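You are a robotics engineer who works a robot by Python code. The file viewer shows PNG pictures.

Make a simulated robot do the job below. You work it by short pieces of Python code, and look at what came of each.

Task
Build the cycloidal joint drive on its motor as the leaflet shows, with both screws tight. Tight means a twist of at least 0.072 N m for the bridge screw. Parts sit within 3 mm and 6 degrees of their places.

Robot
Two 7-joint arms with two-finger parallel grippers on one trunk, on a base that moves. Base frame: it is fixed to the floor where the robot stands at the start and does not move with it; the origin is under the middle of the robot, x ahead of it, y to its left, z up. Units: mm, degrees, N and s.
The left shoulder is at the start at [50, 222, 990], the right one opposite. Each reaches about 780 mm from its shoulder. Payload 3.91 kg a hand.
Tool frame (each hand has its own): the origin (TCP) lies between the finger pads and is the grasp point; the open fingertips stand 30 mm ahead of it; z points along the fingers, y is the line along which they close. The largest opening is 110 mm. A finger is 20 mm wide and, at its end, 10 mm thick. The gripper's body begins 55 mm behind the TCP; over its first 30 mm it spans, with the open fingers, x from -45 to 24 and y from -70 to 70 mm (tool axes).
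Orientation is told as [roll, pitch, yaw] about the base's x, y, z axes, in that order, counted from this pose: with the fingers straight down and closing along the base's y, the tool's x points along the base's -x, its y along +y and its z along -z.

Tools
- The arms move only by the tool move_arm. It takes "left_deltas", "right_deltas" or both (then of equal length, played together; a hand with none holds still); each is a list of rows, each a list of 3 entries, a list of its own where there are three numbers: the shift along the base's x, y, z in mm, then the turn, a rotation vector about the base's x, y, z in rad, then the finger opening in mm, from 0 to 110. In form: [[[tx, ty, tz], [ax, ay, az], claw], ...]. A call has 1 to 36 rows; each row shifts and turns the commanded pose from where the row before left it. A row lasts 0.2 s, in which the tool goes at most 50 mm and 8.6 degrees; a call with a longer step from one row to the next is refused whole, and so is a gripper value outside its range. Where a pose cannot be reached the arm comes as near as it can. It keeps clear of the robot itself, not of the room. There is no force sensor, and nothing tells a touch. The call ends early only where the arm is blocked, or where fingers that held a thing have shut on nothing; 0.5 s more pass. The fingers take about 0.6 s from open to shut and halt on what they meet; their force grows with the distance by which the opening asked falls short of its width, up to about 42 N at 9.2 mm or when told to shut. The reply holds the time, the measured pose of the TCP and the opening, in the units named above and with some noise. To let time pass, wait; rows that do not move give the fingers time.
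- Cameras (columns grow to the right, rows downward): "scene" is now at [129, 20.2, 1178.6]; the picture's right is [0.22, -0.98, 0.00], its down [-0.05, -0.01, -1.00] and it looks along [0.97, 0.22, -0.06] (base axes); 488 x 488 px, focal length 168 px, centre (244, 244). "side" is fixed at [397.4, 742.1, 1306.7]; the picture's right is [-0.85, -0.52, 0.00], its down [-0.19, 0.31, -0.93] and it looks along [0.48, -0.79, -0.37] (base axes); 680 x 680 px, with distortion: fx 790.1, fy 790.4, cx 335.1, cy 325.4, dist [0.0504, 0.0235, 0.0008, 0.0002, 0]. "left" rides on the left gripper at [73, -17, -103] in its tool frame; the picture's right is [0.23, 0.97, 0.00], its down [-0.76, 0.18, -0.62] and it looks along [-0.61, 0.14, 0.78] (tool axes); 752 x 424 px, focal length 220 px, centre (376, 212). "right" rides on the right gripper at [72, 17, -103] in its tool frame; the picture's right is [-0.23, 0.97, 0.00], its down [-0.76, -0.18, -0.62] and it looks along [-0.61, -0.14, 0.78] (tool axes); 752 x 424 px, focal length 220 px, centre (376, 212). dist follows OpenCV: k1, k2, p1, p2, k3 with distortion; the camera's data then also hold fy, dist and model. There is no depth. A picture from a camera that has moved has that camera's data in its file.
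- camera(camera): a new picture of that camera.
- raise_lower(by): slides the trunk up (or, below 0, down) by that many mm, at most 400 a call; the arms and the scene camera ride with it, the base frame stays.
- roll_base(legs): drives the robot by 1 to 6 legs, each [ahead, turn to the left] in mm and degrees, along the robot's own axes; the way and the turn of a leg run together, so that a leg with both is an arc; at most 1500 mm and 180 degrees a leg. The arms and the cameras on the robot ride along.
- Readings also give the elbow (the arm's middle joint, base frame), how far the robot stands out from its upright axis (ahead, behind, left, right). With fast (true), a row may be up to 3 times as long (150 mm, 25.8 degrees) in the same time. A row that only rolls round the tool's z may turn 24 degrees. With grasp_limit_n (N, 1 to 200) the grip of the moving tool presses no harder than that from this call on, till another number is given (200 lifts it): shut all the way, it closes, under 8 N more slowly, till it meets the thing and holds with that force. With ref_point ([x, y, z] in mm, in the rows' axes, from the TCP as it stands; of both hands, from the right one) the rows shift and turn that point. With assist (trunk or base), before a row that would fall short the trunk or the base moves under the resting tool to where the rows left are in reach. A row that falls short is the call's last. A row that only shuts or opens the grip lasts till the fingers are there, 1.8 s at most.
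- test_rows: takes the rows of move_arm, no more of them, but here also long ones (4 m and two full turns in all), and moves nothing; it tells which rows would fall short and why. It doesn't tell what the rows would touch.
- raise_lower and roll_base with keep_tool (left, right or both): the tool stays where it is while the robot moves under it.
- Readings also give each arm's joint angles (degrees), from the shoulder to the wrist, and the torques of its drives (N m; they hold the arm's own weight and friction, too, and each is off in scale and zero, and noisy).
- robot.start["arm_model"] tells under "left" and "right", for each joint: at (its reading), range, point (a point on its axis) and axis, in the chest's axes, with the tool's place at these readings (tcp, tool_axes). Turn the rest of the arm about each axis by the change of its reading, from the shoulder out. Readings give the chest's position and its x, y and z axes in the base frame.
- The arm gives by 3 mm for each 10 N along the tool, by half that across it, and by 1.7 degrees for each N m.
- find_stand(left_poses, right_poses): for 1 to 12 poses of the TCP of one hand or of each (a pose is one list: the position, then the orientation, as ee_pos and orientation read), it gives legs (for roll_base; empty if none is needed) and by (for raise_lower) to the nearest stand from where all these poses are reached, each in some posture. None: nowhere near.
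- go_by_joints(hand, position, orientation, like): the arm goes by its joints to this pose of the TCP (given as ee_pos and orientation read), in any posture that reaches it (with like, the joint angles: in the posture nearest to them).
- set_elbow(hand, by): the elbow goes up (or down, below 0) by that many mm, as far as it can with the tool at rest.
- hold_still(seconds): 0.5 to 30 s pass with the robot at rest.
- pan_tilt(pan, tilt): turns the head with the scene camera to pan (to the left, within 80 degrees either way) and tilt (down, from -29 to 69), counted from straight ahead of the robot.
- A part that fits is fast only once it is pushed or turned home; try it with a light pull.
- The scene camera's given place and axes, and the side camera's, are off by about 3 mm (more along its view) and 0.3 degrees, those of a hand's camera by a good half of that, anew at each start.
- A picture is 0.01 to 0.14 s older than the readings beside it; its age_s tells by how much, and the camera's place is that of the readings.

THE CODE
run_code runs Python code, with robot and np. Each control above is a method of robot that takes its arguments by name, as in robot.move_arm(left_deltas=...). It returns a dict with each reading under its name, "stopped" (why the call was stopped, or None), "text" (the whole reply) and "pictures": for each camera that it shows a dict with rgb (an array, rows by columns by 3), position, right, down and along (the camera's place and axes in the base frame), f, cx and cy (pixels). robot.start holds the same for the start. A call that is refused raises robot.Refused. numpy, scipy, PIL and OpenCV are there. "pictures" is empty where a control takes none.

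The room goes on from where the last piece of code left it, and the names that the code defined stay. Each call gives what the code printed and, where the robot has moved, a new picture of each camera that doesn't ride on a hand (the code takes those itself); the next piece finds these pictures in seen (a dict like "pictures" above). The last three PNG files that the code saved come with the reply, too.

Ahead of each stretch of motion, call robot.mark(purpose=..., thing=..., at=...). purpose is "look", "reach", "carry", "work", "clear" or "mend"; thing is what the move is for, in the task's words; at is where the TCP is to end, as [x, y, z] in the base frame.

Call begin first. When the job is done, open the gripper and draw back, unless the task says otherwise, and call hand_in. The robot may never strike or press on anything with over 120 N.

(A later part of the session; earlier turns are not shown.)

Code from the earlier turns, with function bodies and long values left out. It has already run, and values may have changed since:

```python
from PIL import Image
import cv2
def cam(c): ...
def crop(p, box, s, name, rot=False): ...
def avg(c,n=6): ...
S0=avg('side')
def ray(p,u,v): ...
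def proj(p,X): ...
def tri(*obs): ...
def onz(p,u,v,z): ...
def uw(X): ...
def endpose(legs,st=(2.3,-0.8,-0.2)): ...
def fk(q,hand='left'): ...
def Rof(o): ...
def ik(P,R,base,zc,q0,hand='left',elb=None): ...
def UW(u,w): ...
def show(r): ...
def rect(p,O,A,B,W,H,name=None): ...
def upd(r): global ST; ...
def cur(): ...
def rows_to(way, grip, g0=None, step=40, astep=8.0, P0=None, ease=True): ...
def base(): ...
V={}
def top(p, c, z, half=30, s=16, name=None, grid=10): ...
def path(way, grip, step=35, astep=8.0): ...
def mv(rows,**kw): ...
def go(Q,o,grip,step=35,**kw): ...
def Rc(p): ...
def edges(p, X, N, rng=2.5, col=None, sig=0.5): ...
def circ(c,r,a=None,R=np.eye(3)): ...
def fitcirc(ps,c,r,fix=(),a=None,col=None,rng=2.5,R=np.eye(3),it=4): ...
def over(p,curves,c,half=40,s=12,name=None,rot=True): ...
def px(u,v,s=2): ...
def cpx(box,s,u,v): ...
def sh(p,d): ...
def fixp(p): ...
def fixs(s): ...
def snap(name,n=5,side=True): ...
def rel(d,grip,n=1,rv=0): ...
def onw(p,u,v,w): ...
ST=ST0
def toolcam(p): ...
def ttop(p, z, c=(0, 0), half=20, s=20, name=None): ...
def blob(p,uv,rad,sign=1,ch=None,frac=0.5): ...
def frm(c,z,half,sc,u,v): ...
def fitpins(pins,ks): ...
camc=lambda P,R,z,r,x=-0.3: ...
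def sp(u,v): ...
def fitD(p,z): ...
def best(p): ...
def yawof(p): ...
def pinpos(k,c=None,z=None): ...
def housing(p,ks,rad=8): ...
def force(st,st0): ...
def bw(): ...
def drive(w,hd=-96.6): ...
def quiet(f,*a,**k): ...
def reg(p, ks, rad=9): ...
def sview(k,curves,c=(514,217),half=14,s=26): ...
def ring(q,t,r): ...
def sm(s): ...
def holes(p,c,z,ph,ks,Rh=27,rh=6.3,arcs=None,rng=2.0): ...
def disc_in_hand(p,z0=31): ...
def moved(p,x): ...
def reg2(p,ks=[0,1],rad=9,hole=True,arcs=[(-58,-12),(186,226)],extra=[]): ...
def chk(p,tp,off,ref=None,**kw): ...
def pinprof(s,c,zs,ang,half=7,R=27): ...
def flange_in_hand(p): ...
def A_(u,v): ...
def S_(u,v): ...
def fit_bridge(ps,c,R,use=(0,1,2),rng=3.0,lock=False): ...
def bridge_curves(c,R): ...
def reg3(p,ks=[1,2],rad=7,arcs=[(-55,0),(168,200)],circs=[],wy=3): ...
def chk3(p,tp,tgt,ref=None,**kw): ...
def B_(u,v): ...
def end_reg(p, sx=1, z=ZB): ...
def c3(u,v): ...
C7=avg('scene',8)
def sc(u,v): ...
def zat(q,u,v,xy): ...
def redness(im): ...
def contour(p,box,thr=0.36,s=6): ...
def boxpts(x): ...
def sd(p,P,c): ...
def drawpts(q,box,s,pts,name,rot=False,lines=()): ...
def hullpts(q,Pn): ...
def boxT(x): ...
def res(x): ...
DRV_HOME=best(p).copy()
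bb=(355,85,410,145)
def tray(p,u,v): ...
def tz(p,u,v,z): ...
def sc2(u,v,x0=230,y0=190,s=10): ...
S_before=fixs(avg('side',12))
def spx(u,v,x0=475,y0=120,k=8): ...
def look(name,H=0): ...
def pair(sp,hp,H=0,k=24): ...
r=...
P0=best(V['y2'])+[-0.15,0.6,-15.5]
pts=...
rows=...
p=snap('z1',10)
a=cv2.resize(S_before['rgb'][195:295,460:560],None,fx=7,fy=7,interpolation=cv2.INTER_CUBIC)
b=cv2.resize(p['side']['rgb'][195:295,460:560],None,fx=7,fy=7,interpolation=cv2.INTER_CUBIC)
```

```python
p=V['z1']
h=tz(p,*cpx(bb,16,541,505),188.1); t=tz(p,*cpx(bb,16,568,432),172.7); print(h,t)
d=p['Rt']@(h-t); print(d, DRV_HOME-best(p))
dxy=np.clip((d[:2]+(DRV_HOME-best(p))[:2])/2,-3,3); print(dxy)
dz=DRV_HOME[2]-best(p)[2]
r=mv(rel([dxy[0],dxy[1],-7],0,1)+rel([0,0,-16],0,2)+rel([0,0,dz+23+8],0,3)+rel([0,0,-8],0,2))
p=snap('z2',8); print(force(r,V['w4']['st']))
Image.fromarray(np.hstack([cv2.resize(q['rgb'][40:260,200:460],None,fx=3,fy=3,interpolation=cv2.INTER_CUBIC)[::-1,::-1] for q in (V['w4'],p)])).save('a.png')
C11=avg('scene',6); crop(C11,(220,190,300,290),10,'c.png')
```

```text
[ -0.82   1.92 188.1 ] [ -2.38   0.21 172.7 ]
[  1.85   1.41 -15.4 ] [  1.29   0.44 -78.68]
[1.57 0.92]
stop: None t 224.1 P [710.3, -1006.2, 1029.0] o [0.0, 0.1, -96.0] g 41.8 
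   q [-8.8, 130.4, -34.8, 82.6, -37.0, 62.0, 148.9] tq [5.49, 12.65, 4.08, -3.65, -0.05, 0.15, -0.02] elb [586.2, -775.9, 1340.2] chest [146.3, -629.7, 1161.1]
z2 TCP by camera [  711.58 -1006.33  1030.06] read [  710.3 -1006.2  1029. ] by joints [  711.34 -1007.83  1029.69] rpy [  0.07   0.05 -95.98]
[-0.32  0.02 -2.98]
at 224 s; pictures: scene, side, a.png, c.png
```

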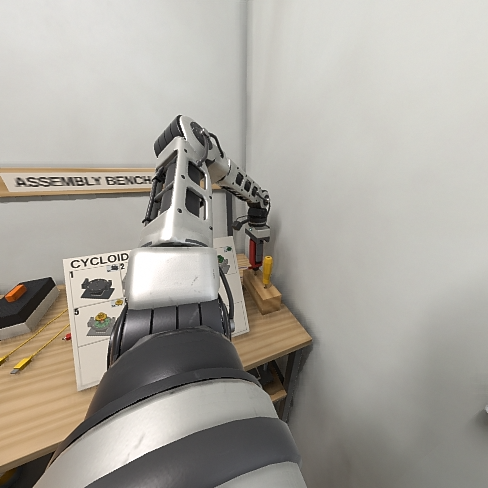

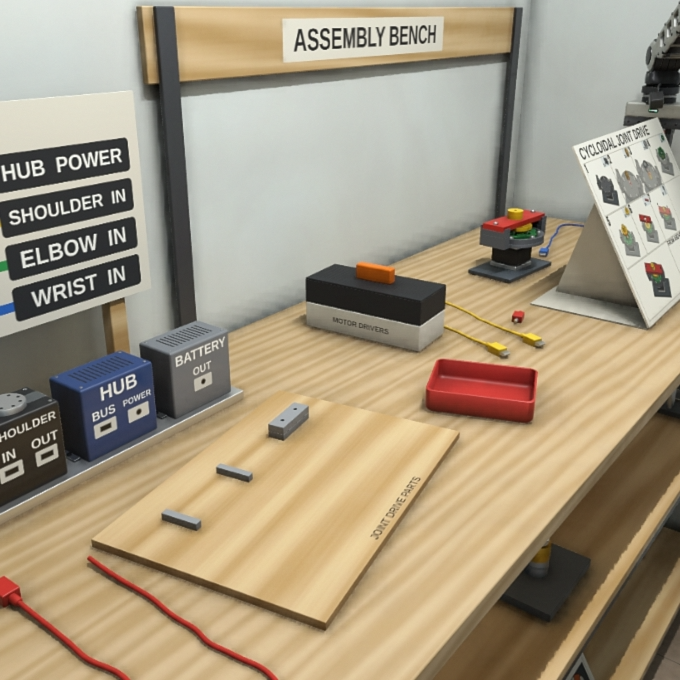

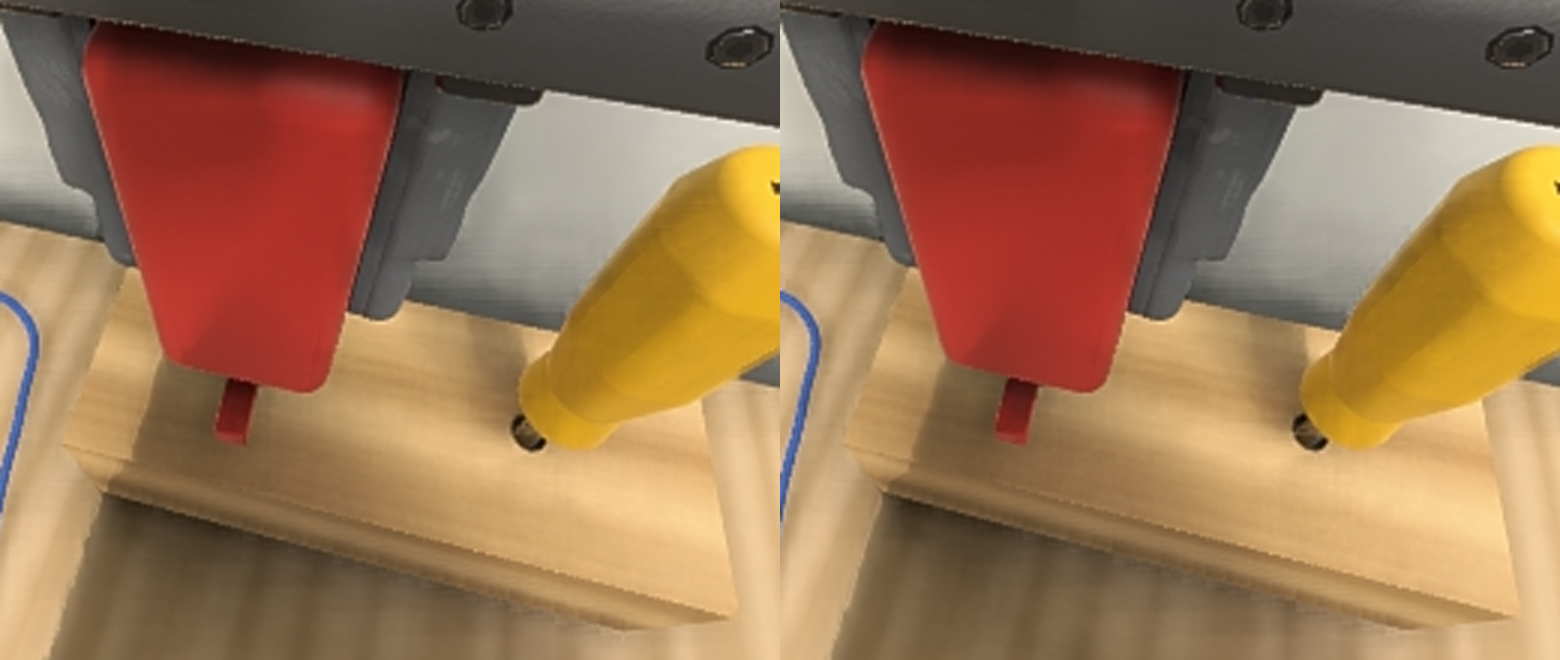

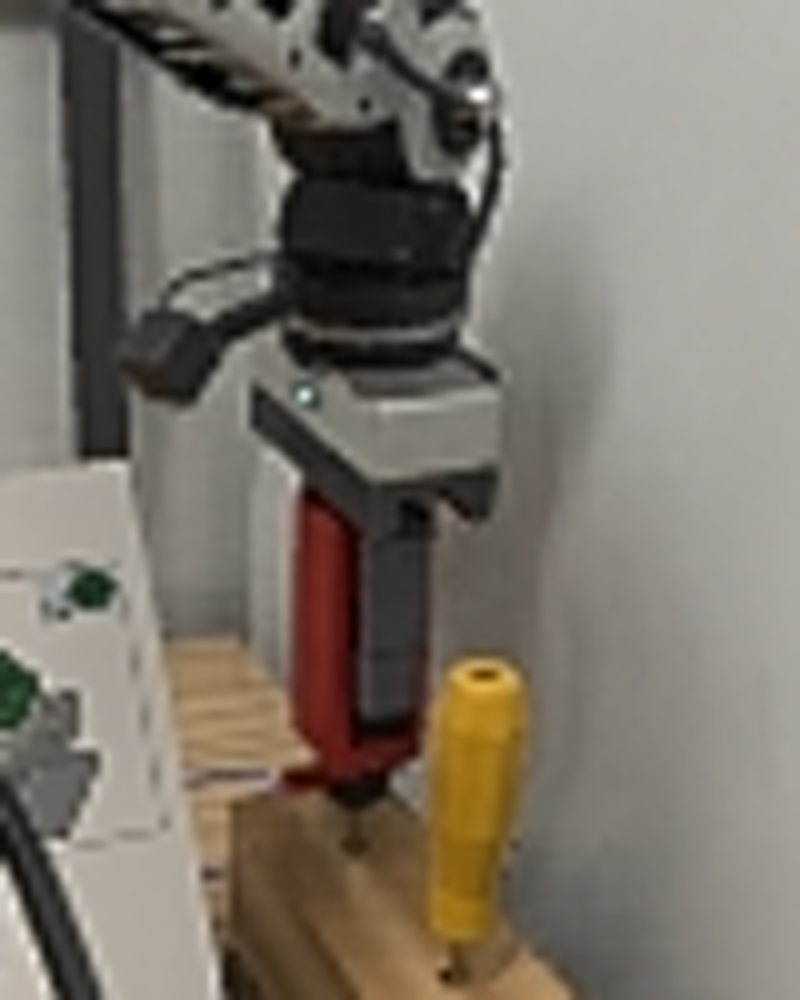

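```python
robot.mark(purpose='clear',thing='power screwdriver',at=[665,-970,1205])
rows=rel([0,0,0],64,1)+rel([0,0,15],66,1)+rel([0,0,105],70,3)+rel([-15,12,32],70,1)+rel([-30,24,24],70,1)
print(robot.test_rows(left_deltas=rows)['text'])
mv(rows)
p=snap('z3',10)
crop(p,(0,0,752,424),2,'a.png',True)
C12=avg('scene',6)
Image.fromarray(np.hstack([cv2.resize(q['rgb'][220:320,225:295],None,fx=8,fy=8,interpolation=cv2.INTER_CUBIC) for q in (C7,C12)])).save('b.png')
Image.fromarray(np.hstack([robot.start['pictures']['side']['rgb'] if 'side' in robot.start['pictures'] else S0['rgb'],p['side']['rgb']])).save('c.png')
print({k:ST[k] for k in ST if k.startswith('right')})
```

```text
every row is in reach
stop: None t 226.4 P [665.9, -971.9, 1205.4] o [0.1, 0.1, -95.9] g 70.2 
   q [11.4, 139.5, -26.2, 82.1, -41.3, 90.0, 155.7] tq [2.16, 9.59, 4.7, -3.32, 0.1, 0.3, -0.08] elb [565.7, -698.9, 1382.0] chest [146.1, -629.6, 1160.6]
z3 TCP by camera [ 666.56 -969.97 1206.66] read [ 665.9 -971.9 1205.4] by joints [ 666.41 -970.73 1205.21] rpy [  0.04  -0.04 -95.95]
{'right_ee_pos': [-188.7, -853.0, 1091.3], 'right_orientation': [0.0, 0.0, -96.6], 'right_gripper_width': 109.8, 'right_joint angles': [137.1, 85.0, -108.0, 136.2, -65.7, 106.8, -125.8], 'right_joint torques': [5.26, -3.72, 3.49, -1.48, 0.03, 0.07, 0.03], 'right_elbow': [-378.2, -653.8, 1187.3]}
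at 226 s; pictures: scene, side, a.png, b.png, c.png
```

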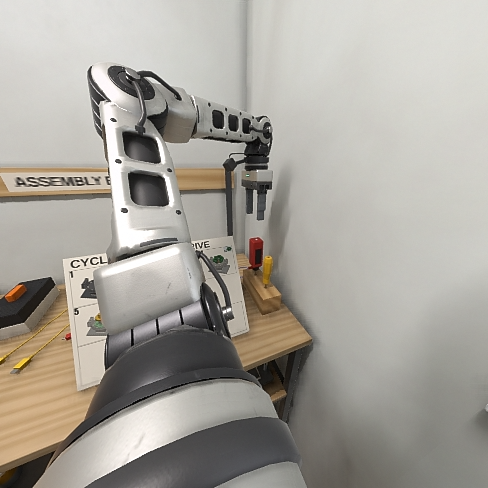

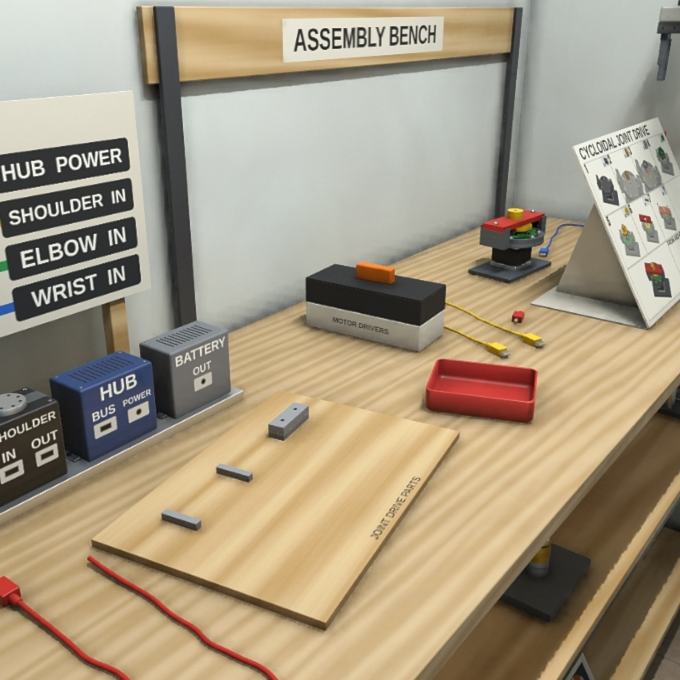

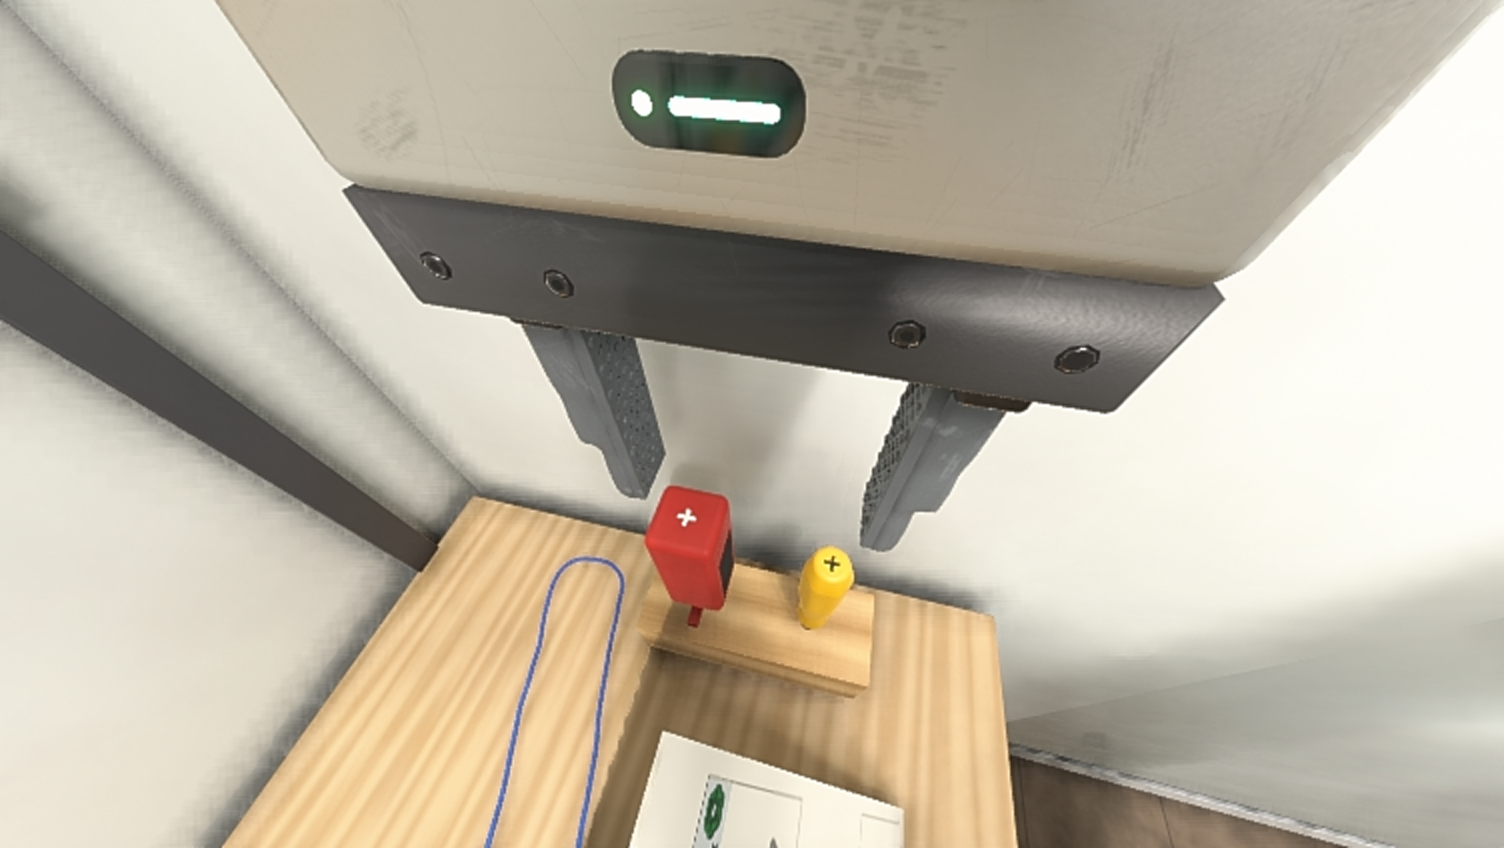

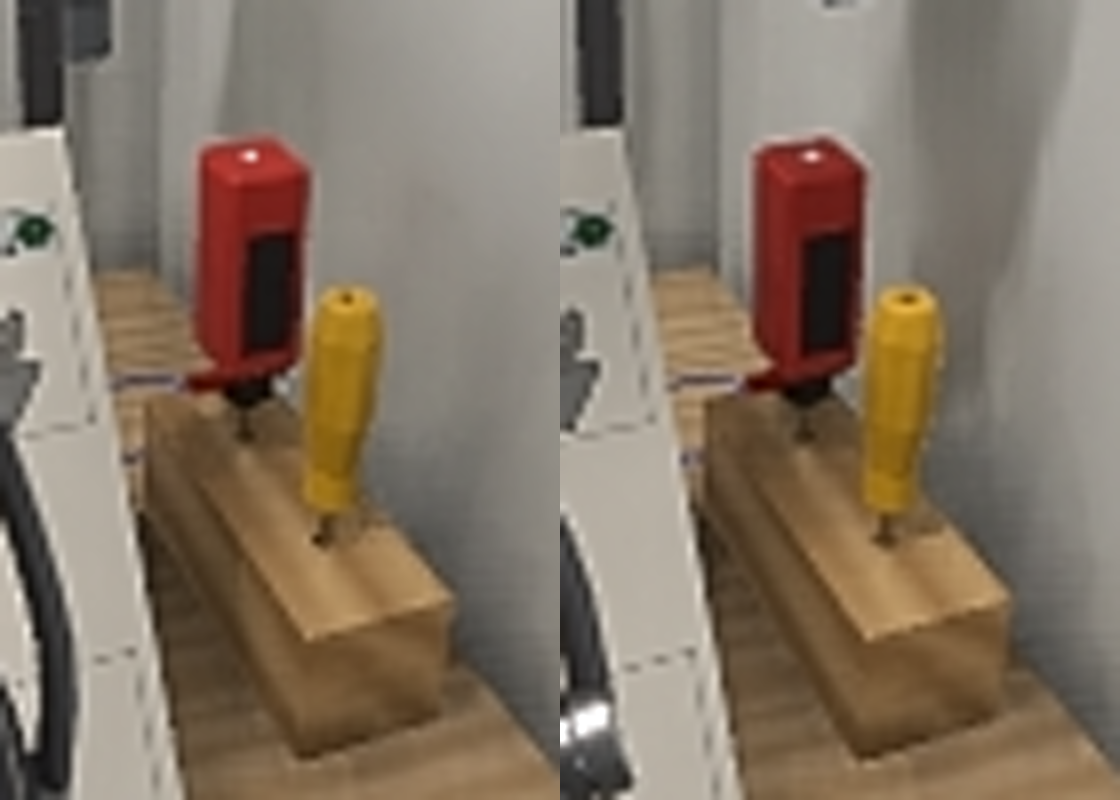

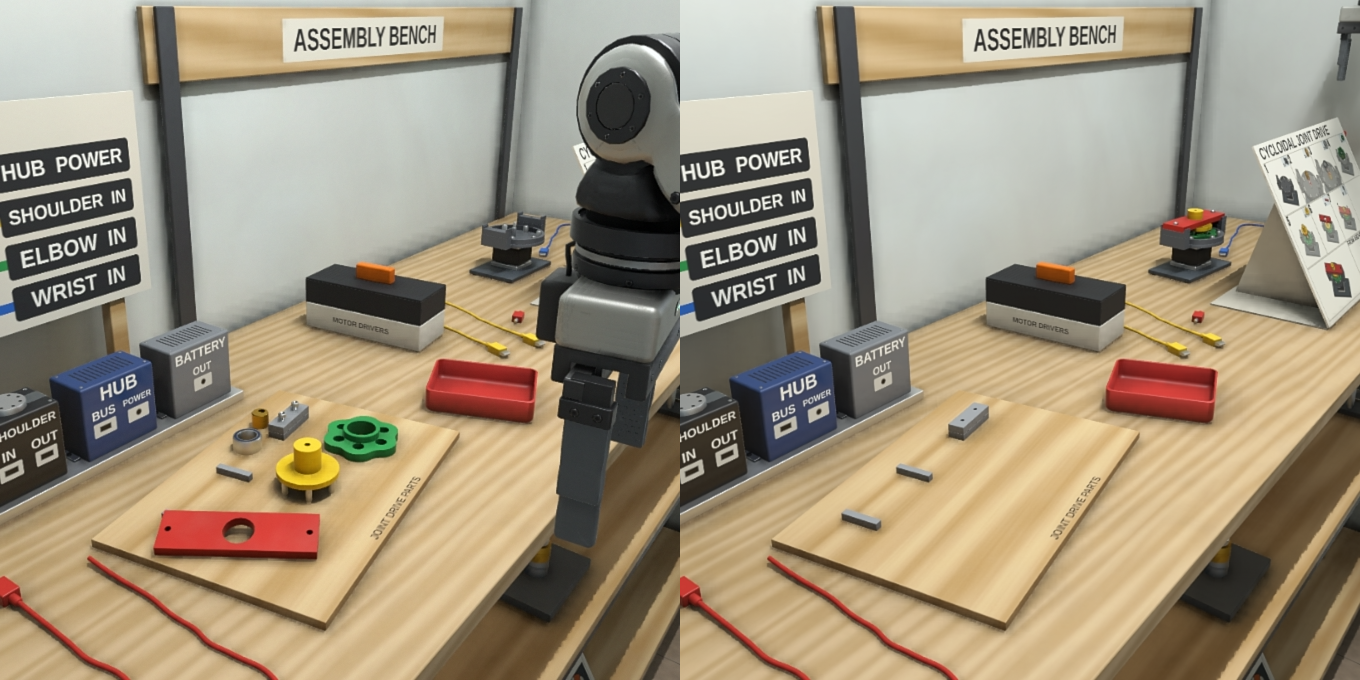

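Request:
hand_in()

```text
Handed in.
```

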